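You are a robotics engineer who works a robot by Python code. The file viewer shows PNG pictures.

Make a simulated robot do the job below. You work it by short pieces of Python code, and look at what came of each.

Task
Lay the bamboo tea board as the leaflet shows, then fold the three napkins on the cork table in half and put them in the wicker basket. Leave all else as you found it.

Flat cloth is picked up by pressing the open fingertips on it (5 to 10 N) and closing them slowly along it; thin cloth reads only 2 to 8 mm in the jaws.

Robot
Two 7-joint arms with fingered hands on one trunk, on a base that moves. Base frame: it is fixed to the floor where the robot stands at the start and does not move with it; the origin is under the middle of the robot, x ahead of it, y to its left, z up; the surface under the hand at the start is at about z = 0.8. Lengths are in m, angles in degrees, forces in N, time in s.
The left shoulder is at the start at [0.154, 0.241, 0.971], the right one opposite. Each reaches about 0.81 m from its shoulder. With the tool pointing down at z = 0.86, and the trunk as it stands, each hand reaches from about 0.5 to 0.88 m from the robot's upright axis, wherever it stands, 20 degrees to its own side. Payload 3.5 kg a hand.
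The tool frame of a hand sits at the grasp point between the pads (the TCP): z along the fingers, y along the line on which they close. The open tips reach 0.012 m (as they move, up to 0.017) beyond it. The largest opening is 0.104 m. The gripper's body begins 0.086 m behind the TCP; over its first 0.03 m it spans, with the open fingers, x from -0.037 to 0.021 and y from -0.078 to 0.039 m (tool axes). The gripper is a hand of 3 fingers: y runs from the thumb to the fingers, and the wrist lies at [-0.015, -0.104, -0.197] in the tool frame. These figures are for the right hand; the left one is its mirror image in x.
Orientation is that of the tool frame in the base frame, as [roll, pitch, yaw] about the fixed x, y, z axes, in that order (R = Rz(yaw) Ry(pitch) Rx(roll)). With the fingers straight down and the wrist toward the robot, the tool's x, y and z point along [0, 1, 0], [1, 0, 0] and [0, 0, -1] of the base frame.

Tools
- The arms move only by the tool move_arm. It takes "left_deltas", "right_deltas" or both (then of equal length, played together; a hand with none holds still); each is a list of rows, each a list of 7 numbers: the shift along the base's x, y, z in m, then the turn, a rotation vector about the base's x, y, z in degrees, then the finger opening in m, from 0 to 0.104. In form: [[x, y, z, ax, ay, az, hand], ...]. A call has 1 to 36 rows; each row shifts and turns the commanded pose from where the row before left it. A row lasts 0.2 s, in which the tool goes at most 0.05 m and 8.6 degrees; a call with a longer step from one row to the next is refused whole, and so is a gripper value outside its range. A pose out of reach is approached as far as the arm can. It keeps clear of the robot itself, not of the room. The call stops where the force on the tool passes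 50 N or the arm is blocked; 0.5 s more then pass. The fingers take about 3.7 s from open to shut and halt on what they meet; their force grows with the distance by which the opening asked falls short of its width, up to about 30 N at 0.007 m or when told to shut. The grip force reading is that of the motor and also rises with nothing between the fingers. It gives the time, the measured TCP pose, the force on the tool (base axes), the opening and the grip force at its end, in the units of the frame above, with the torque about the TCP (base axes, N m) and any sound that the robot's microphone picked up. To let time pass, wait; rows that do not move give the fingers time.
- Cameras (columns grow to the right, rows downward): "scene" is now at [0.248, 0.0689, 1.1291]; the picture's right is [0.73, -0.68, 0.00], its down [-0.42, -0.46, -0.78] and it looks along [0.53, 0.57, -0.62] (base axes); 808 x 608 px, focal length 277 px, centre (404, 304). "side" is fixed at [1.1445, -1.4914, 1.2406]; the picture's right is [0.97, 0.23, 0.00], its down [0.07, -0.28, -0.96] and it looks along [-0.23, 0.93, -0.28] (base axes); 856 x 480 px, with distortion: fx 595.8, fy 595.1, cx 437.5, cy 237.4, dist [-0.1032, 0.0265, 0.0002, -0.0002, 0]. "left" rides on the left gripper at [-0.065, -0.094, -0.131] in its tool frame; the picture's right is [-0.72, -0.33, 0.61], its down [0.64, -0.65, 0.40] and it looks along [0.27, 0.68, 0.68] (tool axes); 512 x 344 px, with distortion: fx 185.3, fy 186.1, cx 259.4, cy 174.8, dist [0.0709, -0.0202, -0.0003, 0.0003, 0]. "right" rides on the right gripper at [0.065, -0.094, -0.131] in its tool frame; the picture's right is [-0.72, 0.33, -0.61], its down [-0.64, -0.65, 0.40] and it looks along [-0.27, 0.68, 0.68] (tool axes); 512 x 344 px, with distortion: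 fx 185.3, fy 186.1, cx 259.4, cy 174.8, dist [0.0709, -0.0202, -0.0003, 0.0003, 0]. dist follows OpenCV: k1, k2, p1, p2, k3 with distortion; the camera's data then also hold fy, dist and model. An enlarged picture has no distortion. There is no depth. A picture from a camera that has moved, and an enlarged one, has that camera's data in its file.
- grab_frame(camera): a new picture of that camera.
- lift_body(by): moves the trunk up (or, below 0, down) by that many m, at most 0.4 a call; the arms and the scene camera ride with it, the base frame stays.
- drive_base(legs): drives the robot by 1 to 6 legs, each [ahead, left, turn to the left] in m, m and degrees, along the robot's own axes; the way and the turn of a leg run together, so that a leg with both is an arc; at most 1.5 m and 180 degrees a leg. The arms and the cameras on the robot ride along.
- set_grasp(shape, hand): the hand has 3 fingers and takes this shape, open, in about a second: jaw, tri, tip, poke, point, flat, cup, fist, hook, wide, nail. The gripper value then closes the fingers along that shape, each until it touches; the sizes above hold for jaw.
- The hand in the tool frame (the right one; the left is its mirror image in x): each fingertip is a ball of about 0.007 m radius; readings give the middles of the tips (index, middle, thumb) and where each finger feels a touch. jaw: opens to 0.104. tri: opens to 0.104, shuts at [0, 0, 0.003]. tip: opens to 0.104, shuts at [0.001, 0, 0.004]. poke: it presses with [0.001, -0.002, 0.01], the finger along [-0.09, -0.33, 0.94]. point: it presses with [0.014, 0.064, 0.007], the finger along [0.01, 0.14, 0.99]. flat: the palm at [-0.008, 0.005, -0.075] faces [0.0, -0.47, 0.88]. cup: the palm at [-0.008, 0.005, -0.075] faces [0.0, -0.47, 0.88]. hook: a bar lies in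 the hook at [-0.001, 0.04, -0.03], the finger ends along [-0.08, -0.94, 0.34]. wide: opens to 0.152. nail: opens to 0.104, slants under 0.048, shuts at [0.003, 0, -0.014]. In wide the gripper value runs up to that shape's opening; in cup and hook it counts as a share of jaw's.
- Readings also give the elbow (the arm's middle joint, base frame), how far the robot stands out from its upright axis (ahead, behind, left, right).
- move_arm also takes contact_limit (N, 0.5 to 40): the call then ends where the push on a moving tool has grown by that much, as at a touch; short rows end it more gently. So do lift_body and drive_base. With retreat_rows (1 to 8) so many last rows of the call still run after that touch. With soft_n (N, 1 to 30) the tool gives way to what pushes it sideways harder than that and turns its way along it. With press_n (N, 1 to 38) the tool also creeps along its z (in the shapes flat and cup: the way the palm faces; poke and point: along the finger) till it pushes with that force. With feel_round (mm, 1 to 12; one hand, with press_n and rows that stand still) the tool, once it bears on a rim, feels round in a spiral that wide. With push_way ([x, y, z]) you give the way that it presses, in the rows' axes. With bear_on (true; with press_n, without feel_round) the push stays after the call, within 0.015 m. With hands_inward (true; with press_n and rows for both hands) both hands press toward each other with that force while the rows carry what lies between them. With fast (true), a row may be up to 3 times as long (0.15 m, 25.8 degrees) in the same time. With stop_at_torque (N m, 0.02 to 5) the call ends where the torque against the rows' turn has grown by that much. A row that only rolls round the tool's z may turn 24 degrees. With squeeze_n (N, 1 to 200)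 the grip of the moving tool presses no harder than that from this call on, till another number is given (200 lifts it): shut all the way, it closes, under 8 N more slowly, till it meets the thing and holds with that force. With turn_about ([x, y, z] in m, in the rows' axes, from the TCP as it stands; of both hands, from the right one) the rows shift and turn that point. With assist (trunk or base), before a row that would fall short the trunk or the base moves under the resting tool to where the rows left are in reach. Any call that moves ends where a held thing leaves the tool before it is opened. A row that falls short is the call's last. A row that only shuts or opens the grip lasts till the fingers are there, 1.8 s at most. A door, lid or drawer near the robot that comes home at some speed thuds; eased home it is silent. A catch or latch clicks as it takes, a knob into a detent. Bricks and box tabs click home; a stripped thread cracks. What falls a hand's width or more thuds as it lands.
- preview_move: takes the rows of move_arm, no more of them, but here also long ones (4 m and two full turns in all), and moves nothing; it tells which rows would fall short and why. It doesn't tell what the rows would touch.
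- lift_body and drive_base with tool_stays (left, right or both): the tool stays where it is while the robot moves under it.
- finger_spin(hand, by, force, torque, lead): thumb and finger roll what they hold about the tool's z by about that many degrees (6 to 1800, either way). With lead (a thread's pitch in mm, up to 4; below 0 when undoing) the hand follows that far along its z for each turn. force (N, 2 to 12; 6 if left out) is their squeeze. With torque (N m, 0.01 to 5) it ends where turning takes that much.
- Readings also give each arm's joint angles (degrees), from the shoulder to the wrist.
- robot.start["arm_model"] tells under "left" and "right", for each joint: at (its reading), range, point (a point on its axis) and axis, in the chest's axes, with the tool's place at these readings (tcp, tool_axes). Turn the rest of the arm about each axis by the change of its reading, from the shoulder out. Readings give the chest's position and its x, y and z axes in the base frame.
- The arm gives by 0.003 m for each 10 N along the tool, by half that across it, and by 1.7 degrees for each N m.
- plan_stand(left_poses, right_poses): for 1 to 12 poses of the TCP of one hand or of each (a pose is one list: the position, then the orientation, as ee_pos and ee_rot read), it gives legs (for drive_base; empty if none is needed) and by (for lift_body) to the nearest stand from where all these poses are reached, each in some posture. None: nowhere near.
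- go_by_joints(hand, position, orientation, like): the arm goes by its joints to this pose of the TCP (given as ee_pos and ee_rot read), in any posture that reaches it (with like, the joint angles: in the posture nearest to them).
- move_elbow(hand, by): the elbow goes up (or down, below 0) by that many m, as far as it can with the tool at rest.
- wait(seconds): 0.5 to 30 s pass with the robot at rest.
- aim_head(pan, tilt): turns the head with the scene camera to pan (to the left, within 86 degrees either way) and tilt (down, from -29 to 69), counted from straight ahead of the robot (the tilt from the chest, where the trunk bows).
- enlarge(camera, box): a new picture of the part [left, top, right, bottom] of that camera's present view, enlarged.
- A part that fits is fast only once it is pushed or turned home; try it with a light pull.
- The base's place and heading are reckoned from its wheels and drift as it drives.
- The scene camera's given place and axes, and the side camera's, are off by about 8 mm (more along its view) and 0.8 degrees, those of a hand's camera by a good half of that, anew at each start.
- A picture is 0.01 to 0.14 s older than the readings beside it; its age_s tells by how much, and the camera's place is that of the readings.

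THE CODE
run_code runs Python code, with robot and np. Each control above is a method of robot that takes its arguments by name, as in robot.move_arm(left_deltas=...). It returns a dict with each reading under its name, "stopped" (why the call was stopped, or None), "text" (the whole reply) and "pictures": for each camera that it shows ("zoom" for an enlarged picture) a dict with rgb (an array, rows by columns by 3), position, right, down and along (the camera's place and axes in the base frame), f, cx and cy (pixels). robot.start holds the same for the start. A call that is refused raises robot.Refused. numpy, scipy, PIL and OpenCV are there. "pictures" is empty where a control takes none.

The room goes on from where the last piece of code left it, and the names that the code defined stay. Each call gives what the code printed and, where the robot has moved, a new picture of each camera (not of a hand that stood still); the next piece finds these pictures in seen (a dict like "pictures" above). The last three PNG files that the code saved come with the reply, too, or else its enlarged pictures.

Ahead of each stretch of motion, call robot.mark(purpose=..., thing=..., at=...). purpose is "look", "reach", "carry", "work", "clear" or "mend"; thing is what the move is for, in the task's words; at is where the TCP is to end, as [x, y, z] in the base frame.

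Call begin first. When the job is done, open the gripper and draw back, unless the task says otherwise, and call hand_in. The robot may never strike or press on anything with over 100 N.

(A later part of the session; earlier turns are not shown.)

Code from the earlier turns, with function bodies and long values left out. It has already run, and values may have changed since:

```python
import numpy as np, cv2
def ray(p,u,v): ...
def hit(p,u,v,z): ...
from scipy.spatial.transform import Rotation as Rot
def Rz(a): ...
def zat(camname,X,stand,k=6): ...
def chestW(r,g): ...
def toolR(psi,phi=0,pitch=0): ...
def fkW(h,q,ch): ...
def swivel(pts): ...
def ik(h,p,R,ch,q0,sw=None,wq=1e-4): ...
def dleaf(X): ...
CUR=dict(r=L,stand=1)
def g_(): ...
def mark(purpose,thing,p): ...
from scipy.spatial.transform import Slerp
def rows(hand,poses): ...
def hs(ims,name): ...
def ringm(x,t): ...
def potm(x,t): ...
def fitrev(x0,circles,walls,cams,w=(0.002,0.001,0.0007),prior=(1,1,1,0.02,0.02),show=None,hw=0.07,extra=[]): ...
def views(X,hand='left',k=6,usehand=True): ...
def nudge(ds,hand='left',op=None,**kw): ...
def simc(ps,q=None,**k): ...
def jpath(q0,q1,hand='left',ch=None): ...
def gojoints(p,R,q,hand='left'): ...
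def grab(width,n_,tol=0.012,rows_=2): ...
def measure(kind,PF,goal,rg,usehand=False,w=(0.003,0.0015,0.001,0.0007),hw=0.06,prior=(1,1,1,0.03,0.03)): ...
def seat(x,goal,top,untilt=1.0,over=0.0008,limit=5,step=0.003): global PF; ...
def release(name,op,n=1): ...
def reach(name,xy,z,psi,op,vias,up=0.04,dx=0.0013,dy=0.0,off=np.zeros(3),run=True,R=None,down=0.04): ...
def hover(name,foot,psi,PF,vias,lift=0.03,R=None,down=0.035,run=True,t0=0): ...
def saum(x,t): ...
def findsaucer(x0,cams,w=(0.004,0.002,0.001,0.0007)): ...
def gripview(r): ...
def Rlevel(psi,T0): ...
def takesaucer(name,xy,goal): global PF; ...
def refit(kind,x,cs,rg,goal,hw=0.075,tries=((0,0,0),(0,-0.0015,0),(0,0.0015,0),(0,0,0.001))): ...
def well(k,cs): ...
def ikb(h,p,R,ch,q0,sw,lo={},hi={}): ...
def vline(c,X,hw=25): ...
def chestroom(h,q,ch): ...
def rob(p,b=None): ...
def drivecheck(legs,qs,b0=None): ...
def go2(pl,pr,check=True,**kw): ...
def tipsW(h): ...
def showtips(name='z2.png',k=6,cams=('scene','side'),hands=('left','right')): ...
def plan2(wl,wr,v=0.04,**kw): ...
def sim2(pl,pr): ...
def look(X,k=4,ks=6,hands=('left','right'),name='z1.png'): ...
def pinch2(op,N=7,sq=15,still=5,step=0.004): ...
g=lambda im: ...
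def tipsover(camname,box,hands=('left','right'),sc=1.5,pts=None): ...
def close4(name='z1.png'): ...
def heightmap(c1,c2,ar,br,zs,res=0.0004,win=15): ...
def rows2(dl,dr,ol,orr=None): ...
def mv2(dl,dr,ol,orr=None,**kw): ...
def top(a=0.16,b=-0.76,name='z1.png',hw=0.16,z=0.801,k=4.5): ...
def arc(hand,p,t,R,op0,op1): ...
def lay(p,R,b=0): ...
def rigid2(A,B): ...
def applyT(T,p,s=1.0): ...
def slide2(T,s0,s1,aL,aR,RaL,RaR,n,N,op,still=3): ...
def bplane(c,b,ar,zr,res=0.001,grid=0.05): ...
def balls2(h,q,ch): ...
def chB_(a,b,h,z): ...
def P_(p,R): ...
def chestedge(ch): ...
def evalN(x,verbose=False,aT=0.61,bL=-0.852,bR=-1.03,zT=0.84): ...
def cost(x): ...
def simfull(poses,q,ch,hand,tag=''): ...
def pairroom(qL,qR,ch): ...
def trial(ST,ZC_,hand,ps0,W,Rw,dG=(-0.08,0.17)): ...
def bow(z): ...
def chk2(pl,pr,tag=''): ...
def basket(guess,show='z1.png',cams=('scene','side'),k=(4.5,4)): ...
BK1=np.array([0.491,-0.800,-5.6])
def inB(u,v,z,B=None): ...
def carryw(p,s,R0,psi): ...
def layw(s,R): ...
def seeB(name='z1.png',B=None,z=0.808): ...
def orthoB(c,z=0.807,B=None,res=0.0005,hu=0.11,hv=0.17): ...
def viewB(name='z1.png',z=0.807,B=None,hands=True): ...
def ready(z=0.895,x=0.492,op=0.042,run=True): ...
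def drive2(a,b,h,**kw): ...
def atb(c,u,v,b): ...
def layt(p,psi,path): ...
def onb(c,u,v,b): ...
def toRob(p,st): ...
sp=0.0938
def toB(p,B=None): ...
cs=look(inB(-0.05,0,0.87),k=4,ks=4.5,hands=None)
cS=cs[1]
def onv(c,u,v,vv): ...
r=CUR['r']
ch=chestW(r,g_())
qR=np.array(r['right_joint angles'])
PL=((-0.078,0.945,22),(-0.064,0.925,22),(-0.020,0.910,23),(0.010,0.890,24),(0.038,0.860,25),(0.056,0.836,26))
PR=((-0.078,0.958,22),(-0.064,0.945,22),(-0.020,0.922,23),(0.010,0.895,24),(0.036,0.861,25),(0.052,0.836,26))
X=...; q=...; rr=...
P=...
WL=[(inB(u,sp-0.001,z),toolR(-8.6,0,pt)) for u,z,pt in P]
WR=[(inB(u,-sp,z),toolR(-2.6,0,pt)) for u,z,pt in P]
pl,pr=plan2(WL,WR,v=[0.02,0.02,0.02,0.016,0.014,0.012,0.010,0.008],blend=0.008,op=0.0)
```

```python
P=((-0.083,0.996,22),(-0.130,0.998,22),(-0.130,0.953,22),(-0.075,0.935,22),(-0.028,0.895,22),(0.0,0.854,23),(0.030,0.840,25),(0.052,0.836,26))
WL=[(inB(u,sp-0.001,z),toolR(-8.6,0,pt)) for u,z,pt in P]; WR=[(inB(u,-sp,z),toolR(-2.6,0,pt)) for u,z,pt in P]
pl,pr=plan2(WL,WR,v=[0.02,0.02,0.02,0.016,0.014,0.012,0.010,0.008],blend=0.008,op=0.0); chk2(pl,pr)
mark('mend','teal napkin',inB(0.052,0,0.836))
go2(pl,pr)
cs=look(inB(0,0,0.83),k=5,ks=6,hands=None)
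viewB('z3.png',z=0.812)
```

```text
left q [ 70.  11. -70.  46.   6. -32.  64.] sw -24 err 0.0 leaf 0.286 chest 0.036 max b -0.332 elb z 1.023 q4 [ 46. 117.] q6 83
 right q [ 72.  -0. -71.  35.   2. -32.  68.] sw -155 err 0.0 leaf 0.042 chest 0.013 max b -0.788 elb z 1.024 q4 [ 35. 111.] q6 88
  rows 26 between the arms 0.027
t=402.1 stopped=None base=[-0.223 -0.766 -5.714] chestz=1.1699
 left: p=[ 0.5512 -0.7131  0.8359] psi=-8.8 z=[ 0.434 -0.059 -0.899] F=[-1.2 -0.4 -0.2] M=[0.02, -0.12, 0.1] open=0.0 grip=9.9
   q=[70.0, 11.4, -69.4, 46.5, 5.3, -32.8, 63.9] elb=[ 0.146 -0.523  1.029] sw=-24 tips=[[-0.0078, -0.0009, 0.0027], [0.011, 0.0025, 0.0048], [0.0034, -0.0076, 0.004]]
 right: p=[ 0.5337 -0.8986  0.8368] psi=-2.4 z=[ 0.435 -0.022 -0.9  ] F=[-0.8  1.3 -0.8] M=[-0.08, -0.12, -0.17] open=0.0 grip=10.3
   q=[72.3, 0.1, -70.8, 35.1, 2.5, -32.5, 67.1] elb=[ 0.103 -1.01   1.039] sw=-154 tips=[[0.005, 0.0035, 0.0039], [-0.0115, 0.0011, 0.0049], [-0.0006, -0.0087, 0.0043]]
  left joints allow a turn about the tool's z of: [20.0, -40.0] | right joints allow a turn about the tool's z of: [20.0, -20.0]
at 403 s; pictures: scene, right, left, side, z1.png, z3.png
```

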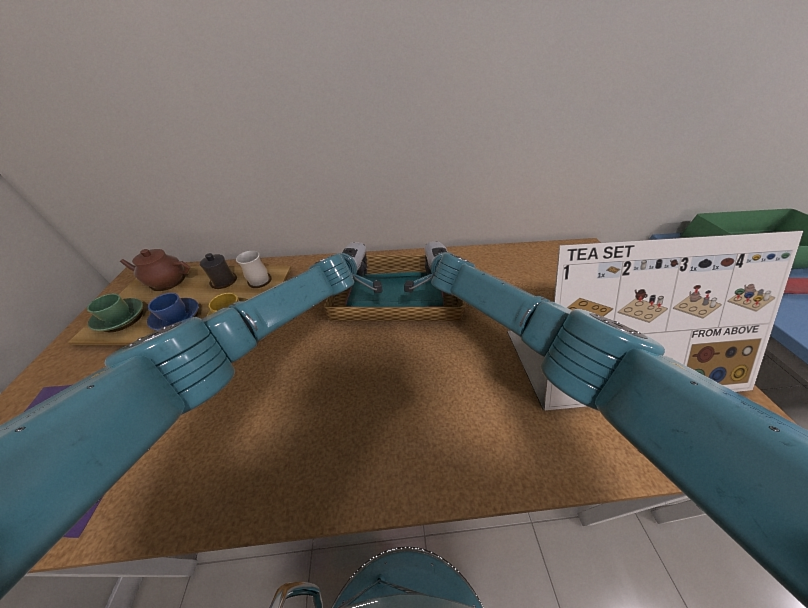

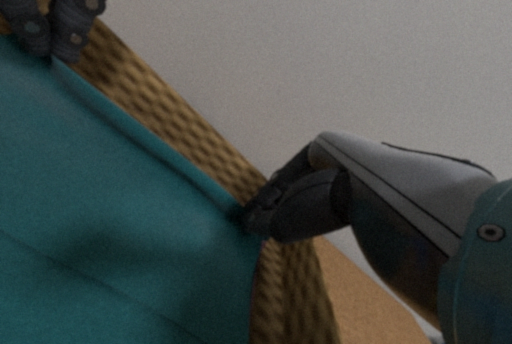

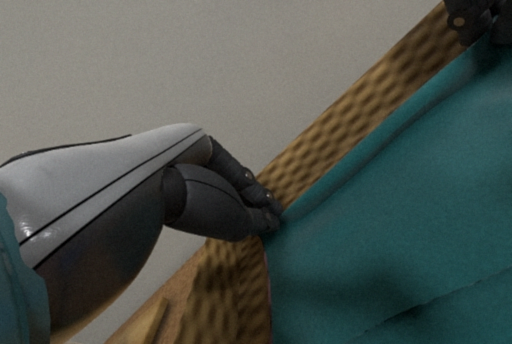

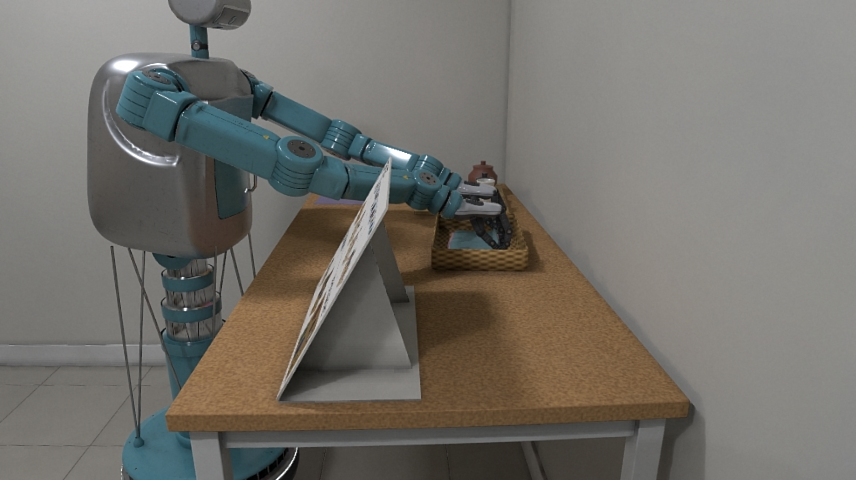

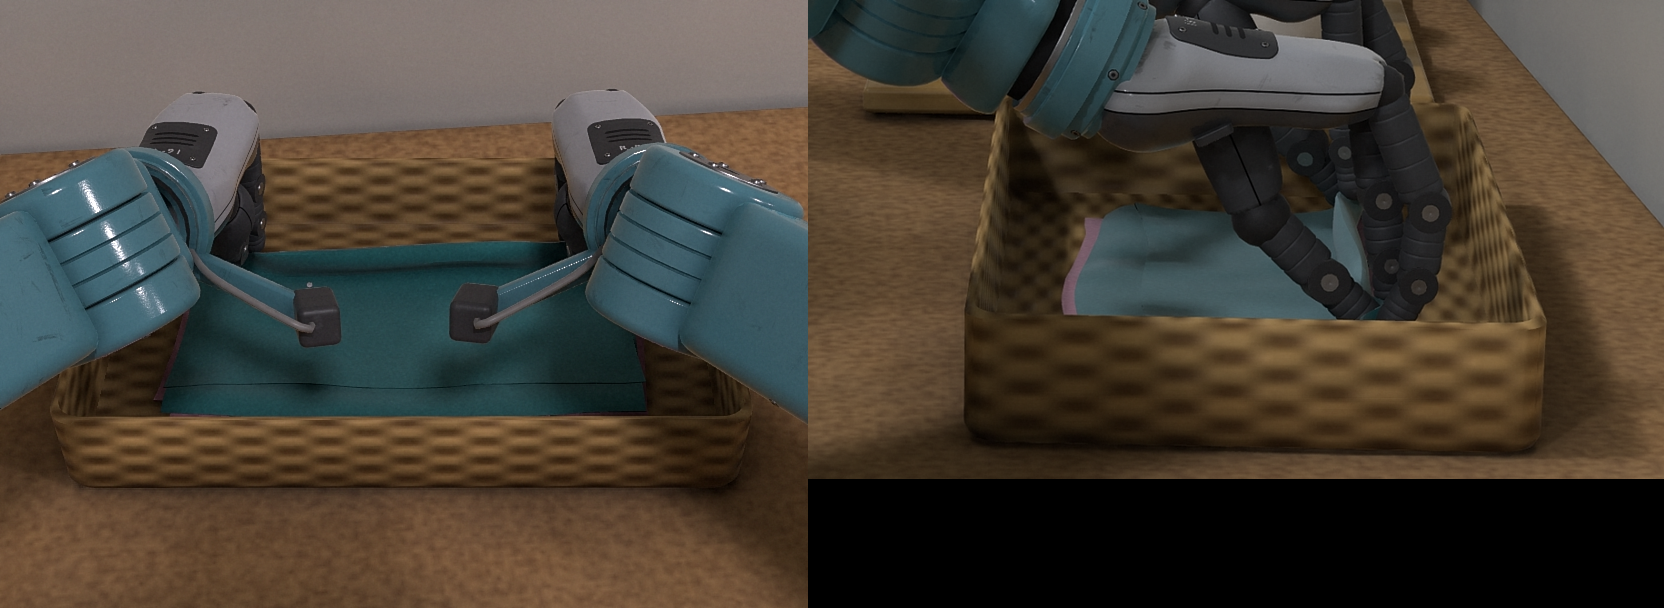

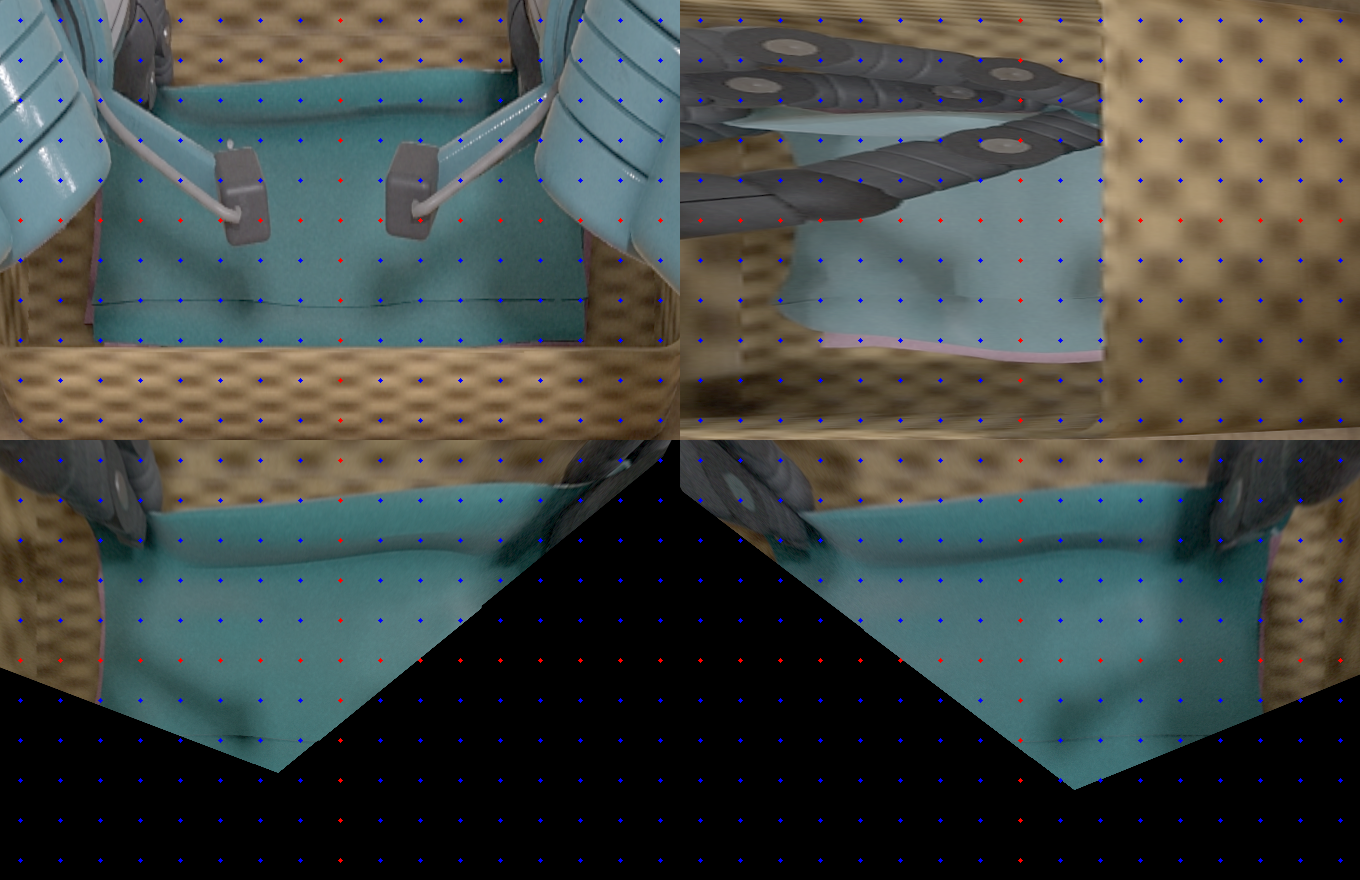

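```python
U=np.r_[Rz(np.radians(BK1[2]))[:2,0],0]; Z=np.array([0,0,1.])
D=[-0.003*Z,-0.003*Z]+[-0.0013*U+0.0005*Z]*6
DR=[-0.0035*Z,-0.0035*Z]+[-0.0013*U+0.0005*Z]*6
mark('clear','teal napkin',inB(0.044,0,0.833))
mv2(D,DR,[0.0,0.0]+[0.03]*6)
cs=look(inB(0,0,0.83),k=5,ks=6,hands=None)
viewB('z3.png',z=0.814)
```

```text
t=404.5 stopped=None base=[-0.223 -0.765 -5.714] chestz=1.1699
 left: p=[ 0.5436 -0.712   0.8328] psi=-8.8 z=[ 0.436 -0.06  -0.898] F=[-1.2  0.3 -0.5] M=[-0.04, -0.16, 0.02] open=0.0297 grip=0.0
   q=[68.6, 12.9, -68.9, 50.2, 3.9, -34.6, 64.8] elb=[ 0.143 -0.515  1.023] sw=-25 tips=[[-0.0064, 0.022, 0.0043], [0.0112, 0.022, 0.0042], [0.0003, -0.0225, 0.0026]]
 right: p=[ 0.5259 -0.8981  0.8323] psi=-2.4 z=[ 0.435 -0.022 -0.9  ] F=[-0.5  1.1 -0.2] M=[-0.05, -0.06, -0.17] open=0.0297 grip=0.1
   q=[70.7, 2.2, -70.6, 39.9, 0.9, -34.8, 68.2] elb=[ 0.099 -1.02   1.031] sw=-154 tips=[[0.0058, 0.0219, 0.005], [-0.0109, 0.0211, 0.0045], [-0.0001, -0.0226, 0.0034]]
  left joints allow a turn about the tool's z of: [20.0, -50.0] | right joints allow a turn about the tool's z of: [30.0, -20.0]
[]
at 405 s; pictures: scene, right, left, side, z1.png, z3.png
```

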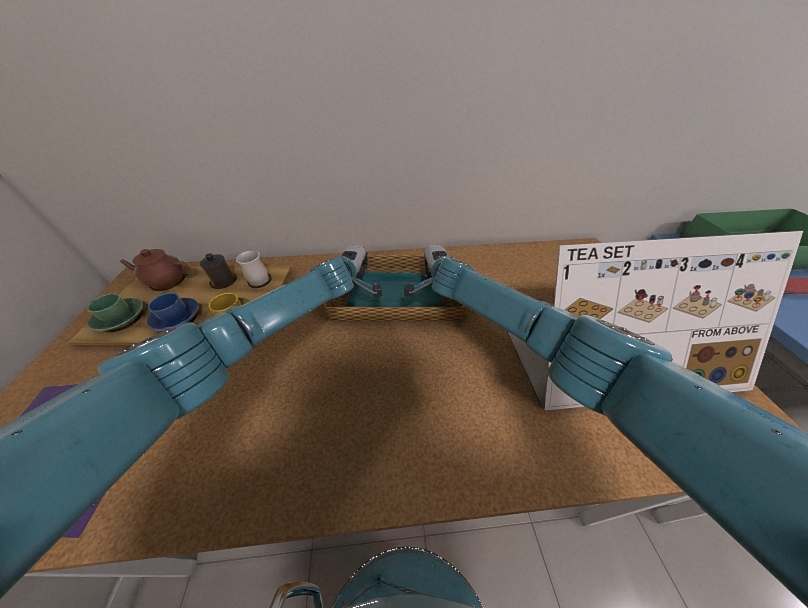

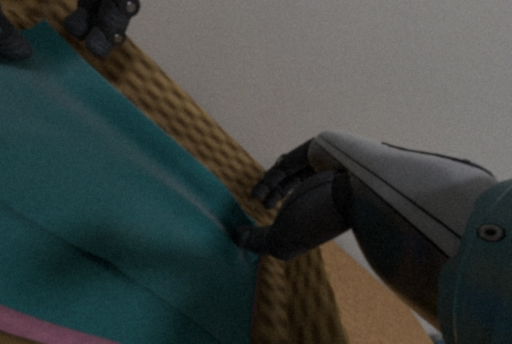

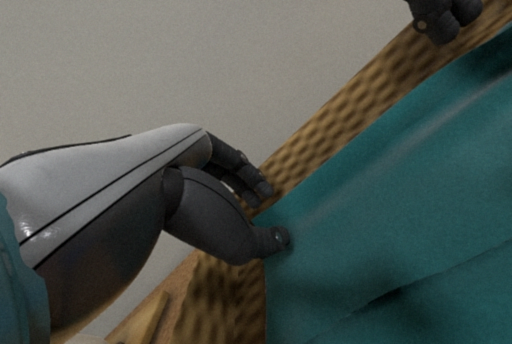

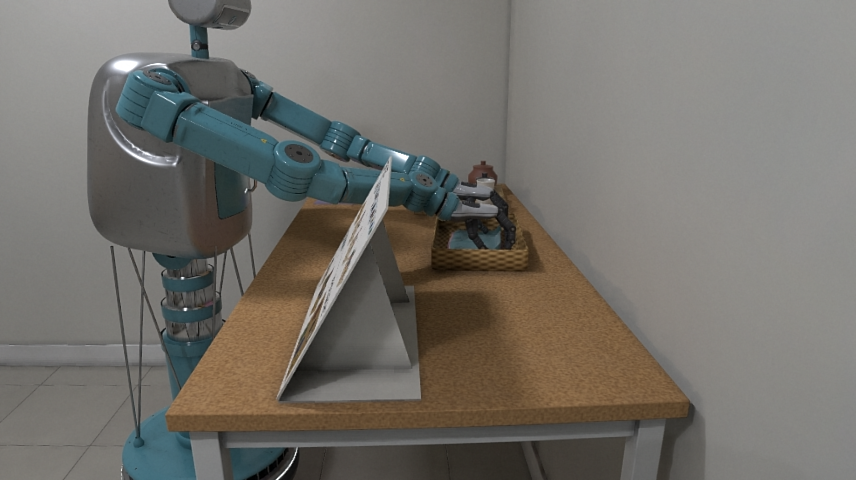

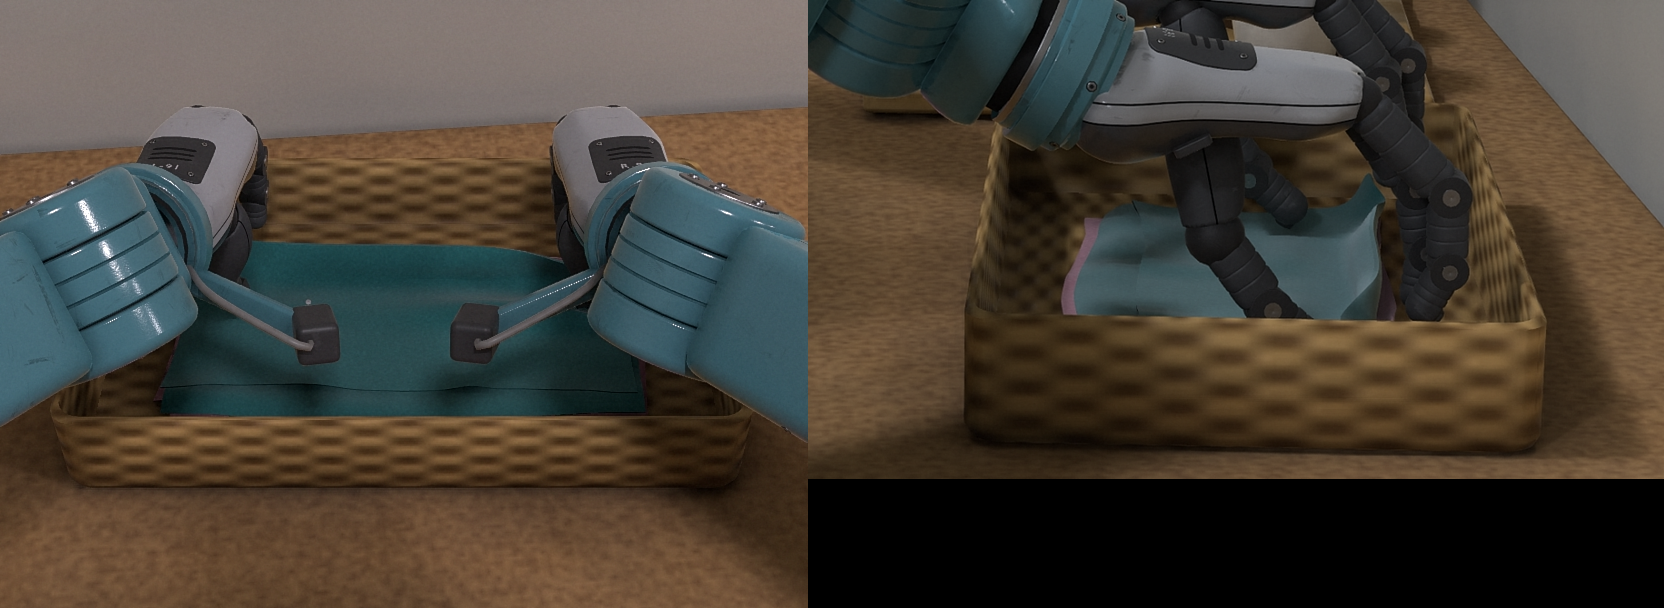

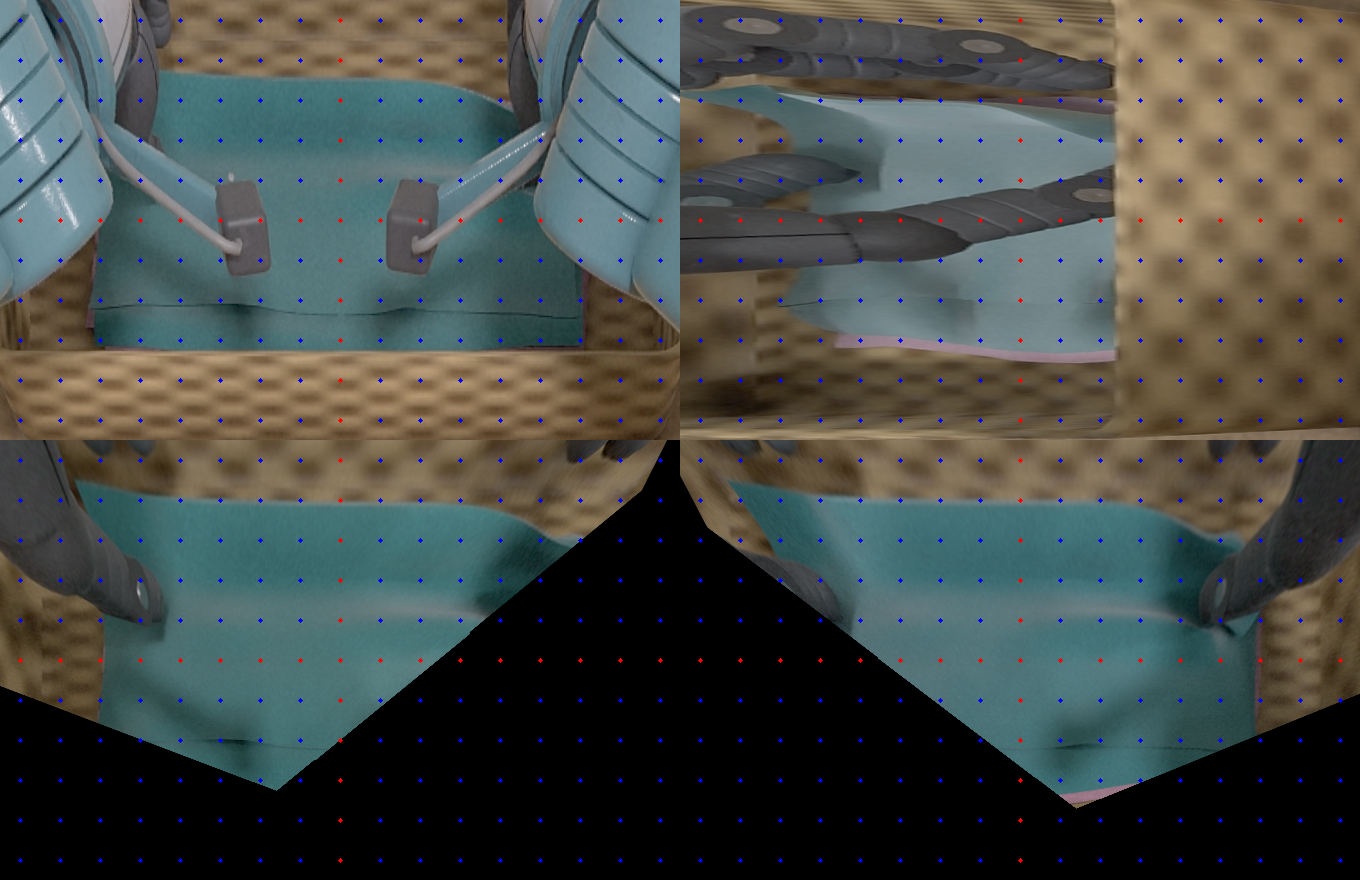

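```python
n=5
DL=[0*U]*3+[-0.016/n*U]*n; DR=[0*U]*3+[-0.011/n*U]*n
mark('work','teal napkin',inB(0.03,0,0.83))
mv2(DL,DR,0.03,press_n=3,push_way=[0,0,-1])
cs=look(inB(0,0,0.83),k=5,ks=6,hands=None)
viewB('z3.png',z=0.812)
```

```text
t=406.7 stopped=None base=[-0.223 -0.766 -5.714] chestz=1.17
 left: p=[ 0.5281 -0.711   0.8269] psi=-8.9 z=[ 0.436 -0.062 -0.898] F=[ 1.3 -0.2  4.4] M=[-0.04, 0.0, 0.03] open=0.0283 grip=0.1
   q=[66.0, 15.4, -68.2, 56.4, 1.4, -37.5, 66.3] elb=[ 0.136 -0.501  1.013] sw=-25 tips=[[-0.0064, 0.022, 0.0043], [0.0112, 0.022, 0.0042], [-0.0001, -0.0211, 0.0024]]
 right: p=[ 0.5149 -0.8966  0.8277] psi=-2.4 z=[ 0.436 -0.022 -0.9  ] F=[0.6 0.9 3. ] M=[-0.04, -0.04, -0.13] open=0.0308 grip=0.0
   q=[68.9, 4.3, -70.4, 45.3, -0.8, -37.6, 69.4] elb=[ 0.093 -1.031  1.023] sw=-153 tips=[[0.0058, 0.0219, 0.005], [-0.0109, 0.0211, 0.0045], [0.0015, -0.0215, 0.0033]]
  left joints allow a turn about the tool's z of: [30.0, -50.0] | right joints allow a turn about the tool's z of: [30.0, -30.0]
[]
at 407 s; pictures: scene, right, left, side, z1.png, z3.png
```

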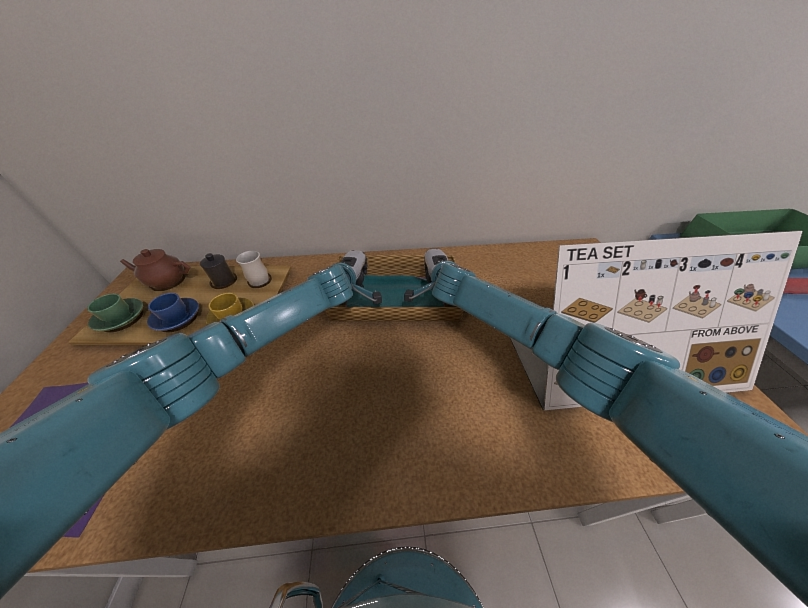

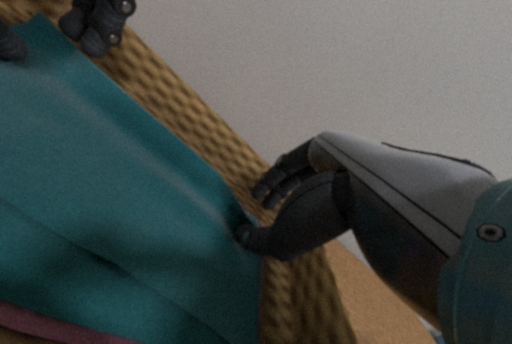

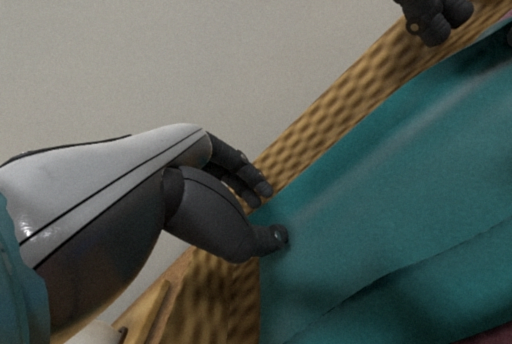

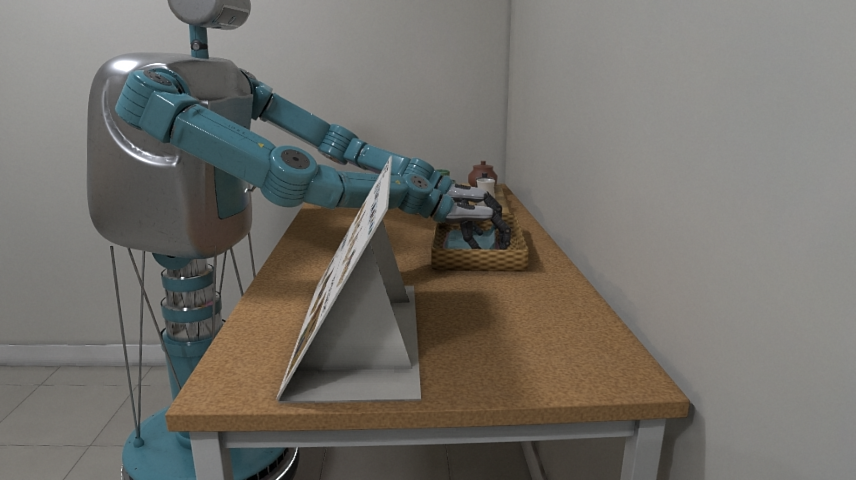

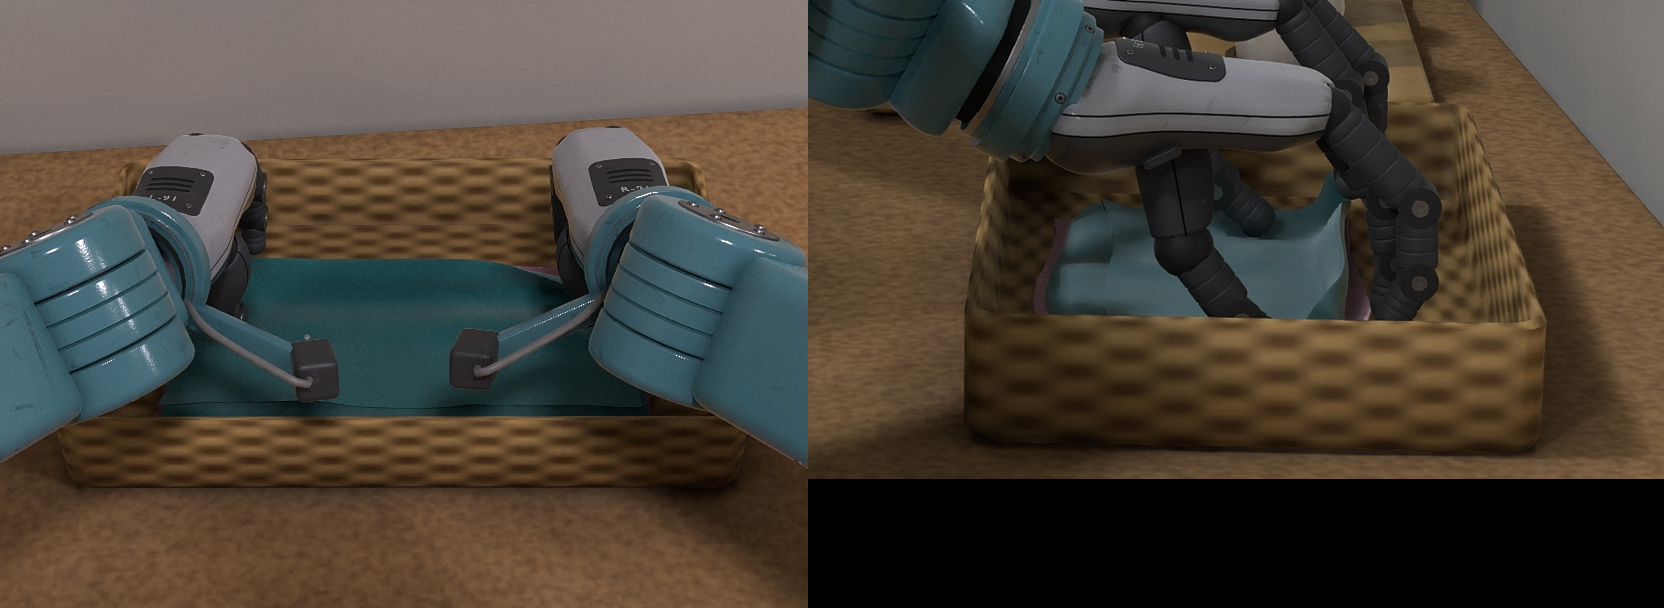

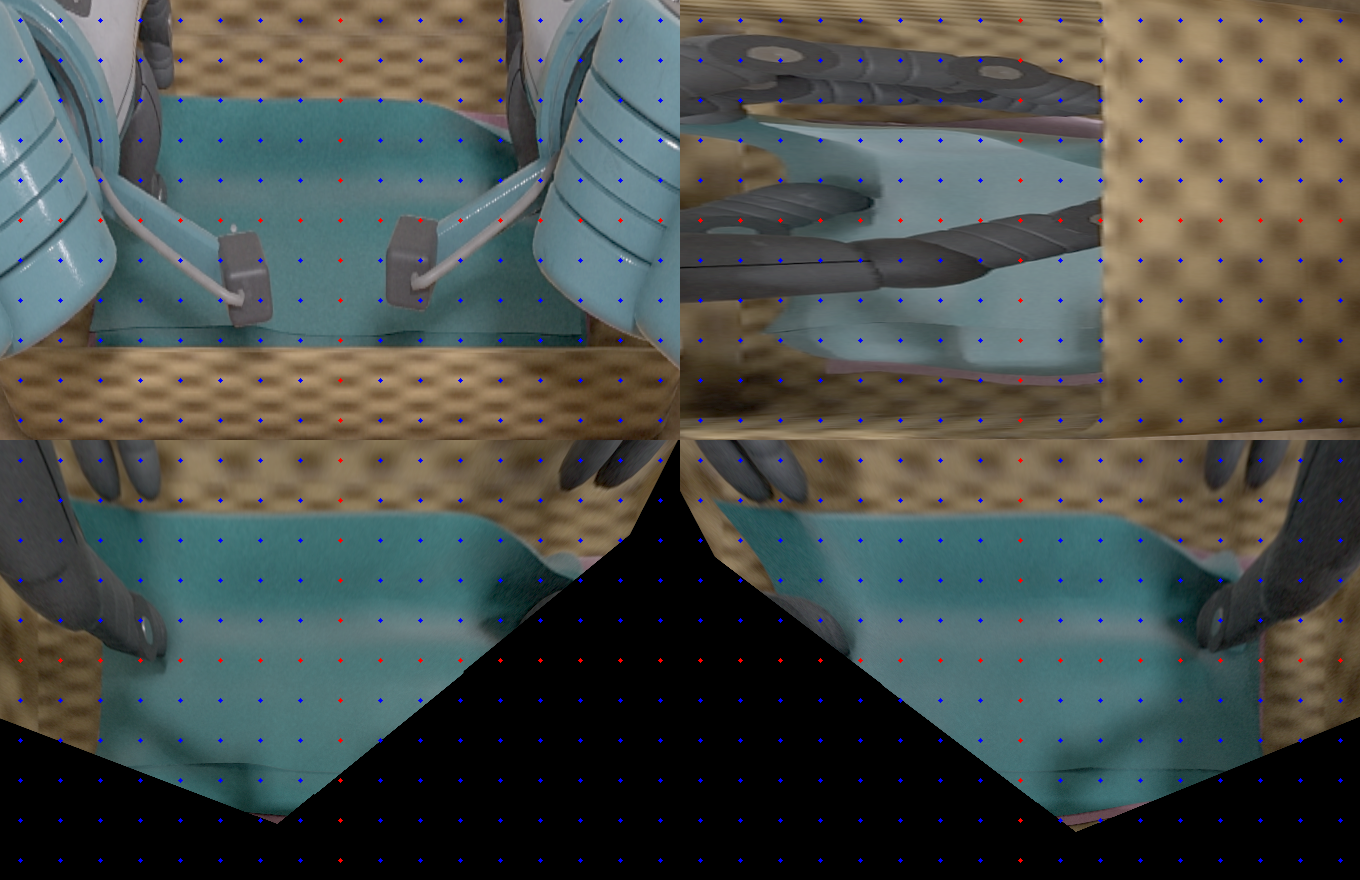

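```python
mark('clear','teal napkin',inB(0.03,0,0.868))
D=[0.003*Z,0.005*Z+0.001*U,0.008*Z+0.001*U,0.011*Z,0.010*Z,0.006*Z]
mv2(D,D,0.042)
cs=look(inB(0,0,0.83),k=5,ks=6)
viewB('z3.png',z=0.812)
```

```text
t=408.5 stopped=None base=[-0.223 -0.766 -5.714] chestz=1.1699
 left: p=[ 0.5293 -0.7103  0.8677] psi=-8.7 z=[ 0.434 -0.059 -0.899] F=[-0.9  0.6 -0.4] M=[-0.08, -0.14, -0.02] open=0.0426 grip=0.0
   q=[68.8, 18.0, -67.2, 63.1, 6.8, -43.1, 62.0] elb=[ 0.142 -0.488  1.027] sw=-25 tips=[[-0.0055, 0.029, 0.003], [0.0106, 0.0284, 0.0037], [-0.0007, -0.0299, 0.0036]]
 right: p=[ 0.5164 -0.8969  0.8693] psi=-2.4 z=[ 0.435 -0.022 -0.9  ] F=[-0.7  0.9 -0.7] M=[-0.04, -0.11, -0.15] open=0.042 grip=0.0
   q=[71.2, 7.3, -68.8, 53.4, 4.4, -43.8, 64.3] elb=[ 0.098 -1.048  1.035] sw=-153 tips=[[0.0067, 0.0285, 0.0039], [-0.0109, 0.0279, 0.0045], [0.0001, -0.0292, 0.0035]]
  left joints allow a turn about the tool's z of: [30.0, -60.0] | right joints allow a turn about the tool's z of: [40.0, -30.0]
[]
at 409 s; pictures: scene, right, left, side, z1.png, z2.png, z3.png
```

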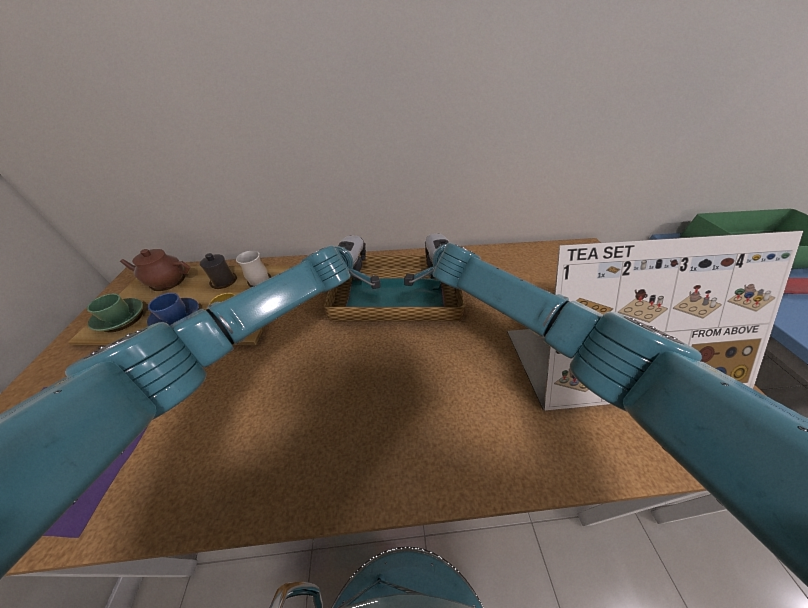

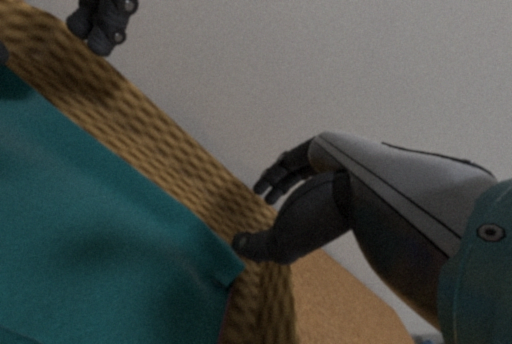

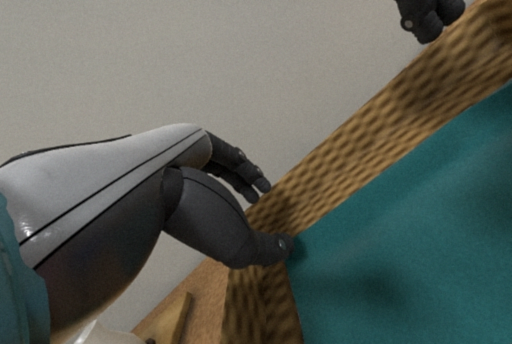

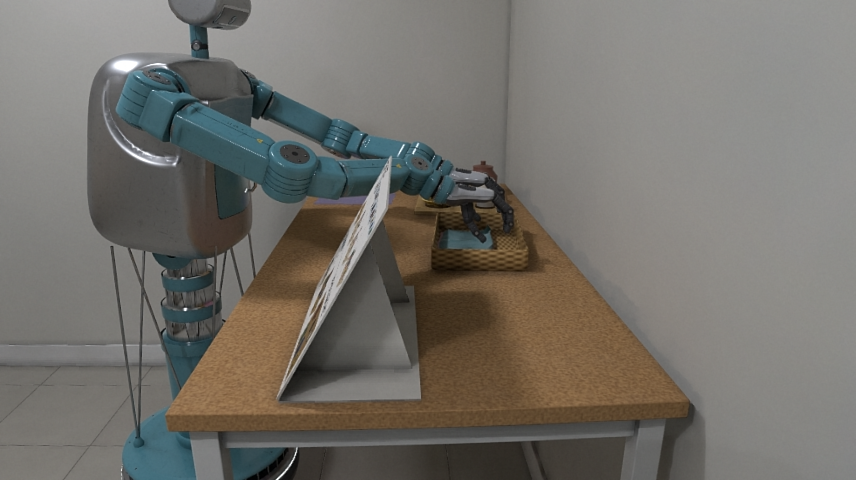

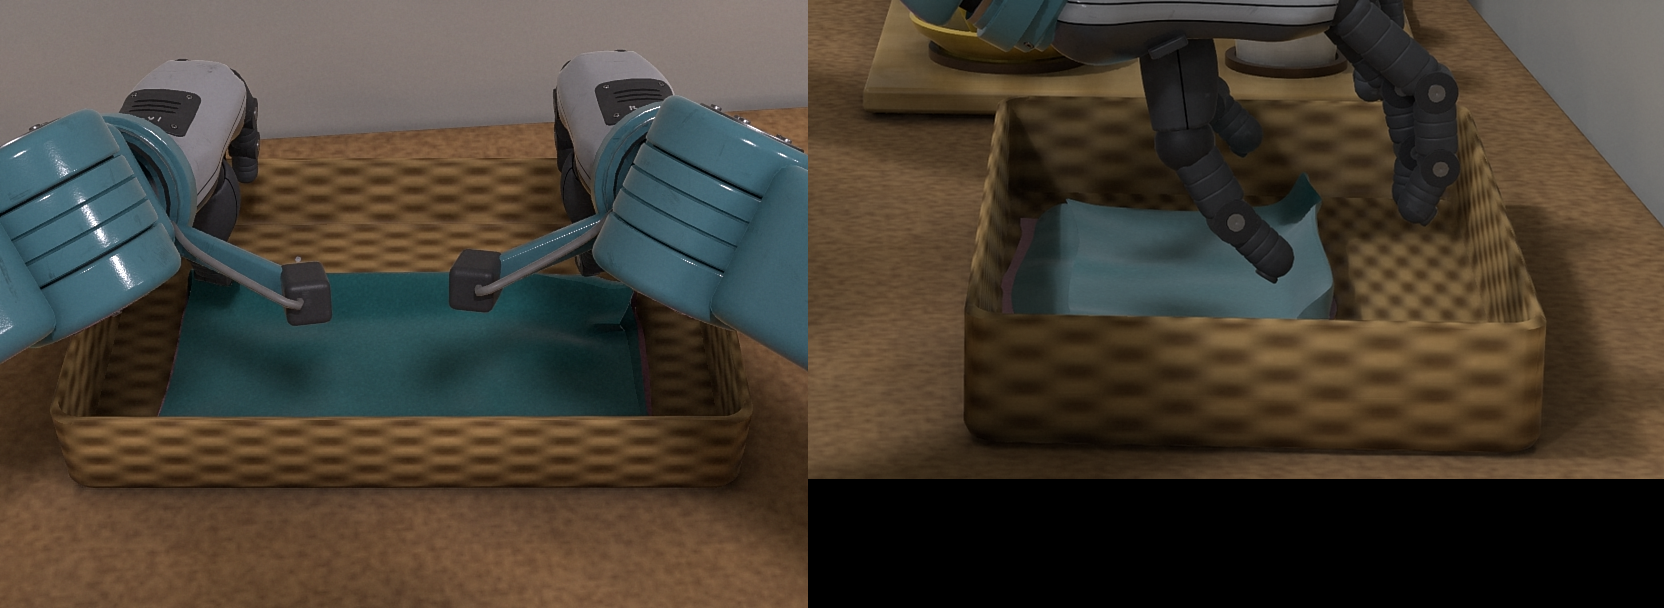

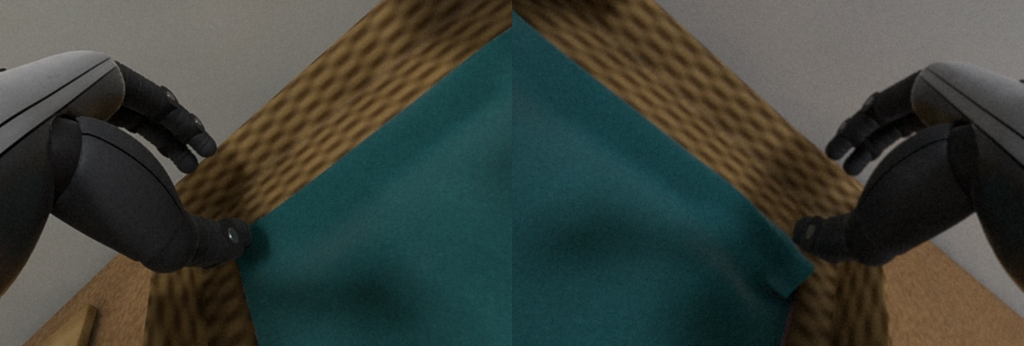

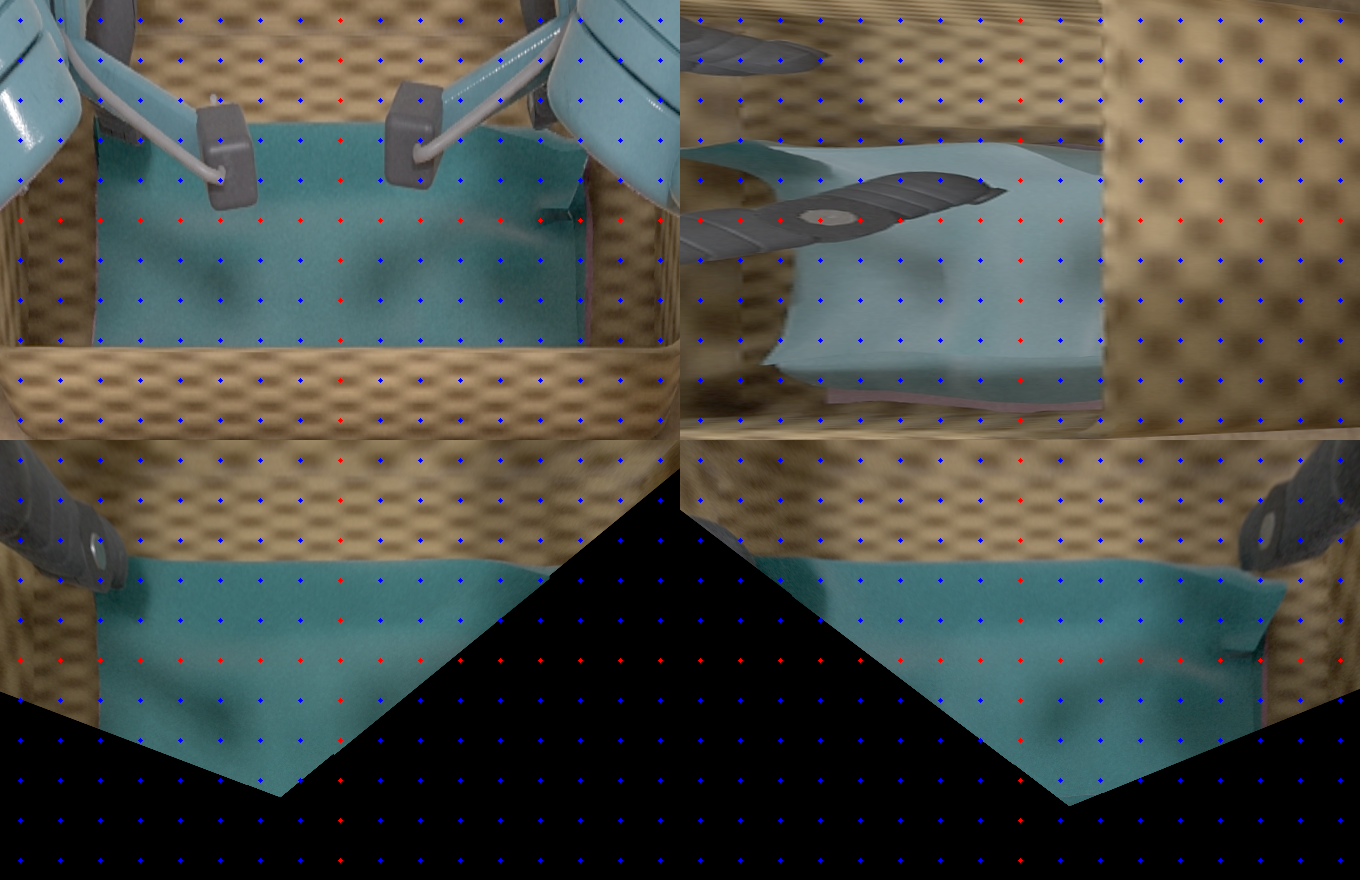

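```python
print(robot.start['arm_model']['left']['range'],robot.start['arm_model']['right']['range'])
r=CUR['r']; qL0=np.array(r['left_joint angles']); qR0=np.array(r['right_joint angles']); ch=chestW(r,g_())
pl,pr=ready(z=0.895,x=0.5)
for p,R,o in pl: qL0=ik('left',p,R,ch,qL0)[0]
for p,R,o in pr: qR0=ik('right',p,R,ch,qR0)[0]
PLp=np.array([0.169,-0.104,0.8155]); PRp=np.array([0.165,-0.290,0.8155])
def tryst(a,b,h,qL,qR,z=1.17,psiL=-4,psiR=2,show=True):
    ch=chB_(a,b,h,z); out=[]
    for hand,P,psi,q in (('left',PLp,psiL,qL),('right',PRp,psiR,qR)):
        p0,R0,_=fkW(hand,q,ch); Rt=toolR(psi); S=Slerp([0,1],Rot.from_matrix([R0,Rt])); mb=-9; cr=9; e=0
        for s in np.linspace(0.2,1,5):
            q,ee,pts=ik(hand,p0+(P-p0)*s,S(s).as_matrix(),ch,q); e=max(e,ee)
        X,rr,_,_=balls2(hand,q,ch); out.append((q,e,(X[:,1]+rr).max(),chestroom(hand,q,ch),swivel(pts)))
    if show: print((a,b,h),'L',np.round(out[0][0]),'e %.4f maxb %.3f chest %.3f sw %.0f'%out[0][1:],'| R',np.round(out[1][0]),'e %.4f maxb %.3f chest %.3f sw %.0f'%out[1][1:])
    return out
for b in (-0.40,-0.44,-0.48):
    for h in (0,10,20,30):
        tryst(-0.30,b,h,qL0,qR0)
```

```text
[[-66.0, 170.0], [-23.0, 147.0], [-147.0, 147.0], [2.0, 144.0], [-164.0, 164.0], [-115.0, 115.0], [-172.0, 172.0]] [[-66.0, 170.0], [-23.0, 147.0], [-147.0, 147.0], [2.0, 144.0], [-164.0, 164.0], [-115.0, 115.0], [-172.0, 172.0]]
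 left q [ 65.  30. -66. 117.  30. -94.  67.] sw -27 err 0.0 leaf 0.265 chest 0.051 max b -0.363 elb z 1.024 q4 [ 66. 117.] q6 94
 right q [ 65.  31. -65. 117.  30. -94.  66.] sw -153 err 0.0 leaf 0.043 chest 0.031 max b -0.804 elb z 1.023 q4 [ 56. 117.] q6 94
  rows 10 between the arms 0.026
(-0.3, -0.4, 0) L [ 49.  69. -65. 121.  33. -57.  58.] e 0.0000 maxb 0.174 chest 0.141 sw -2 | R [ 61.  -5. -80.  86.  14. -93.  79.] e 0.0000 maxb -0.206 chest -0.007 sw -144
(-0.3, -0.4, 10) L [ 56.  52. -67. 112.  36. -61.  48.] e 0.0000 maxb 0.159 chest 0.117 sw -13 | R [ 59.   6. -77.  97.  13. -99.  84.] e 0.0000 maxb -0.206 chest 0.017 sw -145
(-0.3, -0.4, 20) L [ 62.  37. -70. 102.  38. -62.  40.] e 0.0000 maxb 0.136 chest 0.087 sw -20 | R [  56.   18.  -73.  108.   13. -104.   88.] e 0.0000 maxb -0.206 chest 0.043 sw -146
(-0.3, -0.4, 30) L [ 66.  22. -73.  89.  40. -60.  33.] e 0.0000 maxb 0.108 chest 0.056 sw -24 | R [  52.   29.  -69.  118.   13. -108.   94.] e 0.0000 maxb -0.206 chest 0.069 sw -148
(-0.3, -0.44, 0) L [ 49.  74. -64. 118.  37. -50.  54.] e 0.0000 maxb 0.146 chest 0.147 sw 3 | R [ 62. -13. -80.  76.  14. -91.  79.] e 0.0000 maxb -0.206 chest -0.020 sw -144
(-0.3, -0.44, 10) L [ 56.  57. -65. 110.  40. -56.  43.] e 0.0000 maxb 0.132 chest 0.125 sw -10 | R [ 61.  -1. -77.  88.  13. -97.  84.] e 0.0000 maxb -0.206 chest 0.002 sw -144
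(-0.3, -0.44, 20) L [ 62.  41. -68.  99.  42. -58.  35.] e 0.0000 maxb 0.110 chest 0.095 sw -18 | R [  58.   10.  -74.   99.   13. -103.   89.] e 0.0000 maxb -0.206 chest 0.027 sw -145
(-0.3, -0.44, 30) L [ 66.  25. -71.  87.  45. -57.  27.] e 0.0000 maxb 0.081 chest 0.064 sw -23 | R [  54.   22.  -70.  110.   13. -108.   93.] e 0.0000 maxb -0.206 chest 0.053 sw -146
(-0.3, -0.48, 0) L [ 48.  79. -65. 114.  43. -43.  48.] e 0.0000 maxb 0.113 chest 0.151 sw 8 | R [ 63. -22. -81.  63.  14. -87.  79.] e 0.0000 maxb -0.206 chest -0.029 sw -143
(-0.3, -0.48, 10) L [ 56.  61. -64. 106.  46. -51.  37.] e 0.0000 maxb 0.103 chest 0.131 sw -7 | R [ 62.  -9. -78.  77.  13. -95.  84.] e 0.0000 maxb -0.206 chest -0.013 sw -143
(-0.3, -0.48, 20) L [ 62.  44. -67.  96.  48. -54.  28.] e 0.0000 maxb 0.081 chest 0.102 sw -16 | R [  60.    3.  -74.   90.   13. -101.   88.] e 0.0000 maxb -0.206 chest 0.012 sw -144
(-0.3, -0.48, 30) L [ 67.  28. -69.  83.  50. -55.  20.] e 0.0000 maxb 0.051 chest 0.070 sw -22 | R [  57.   15.  -71.  101.   13. -107.   93.] e 0.0000 maxb -0.206 chest 0.038 sw -145
at 409 s; pictures: none, as the robot has not moved
```

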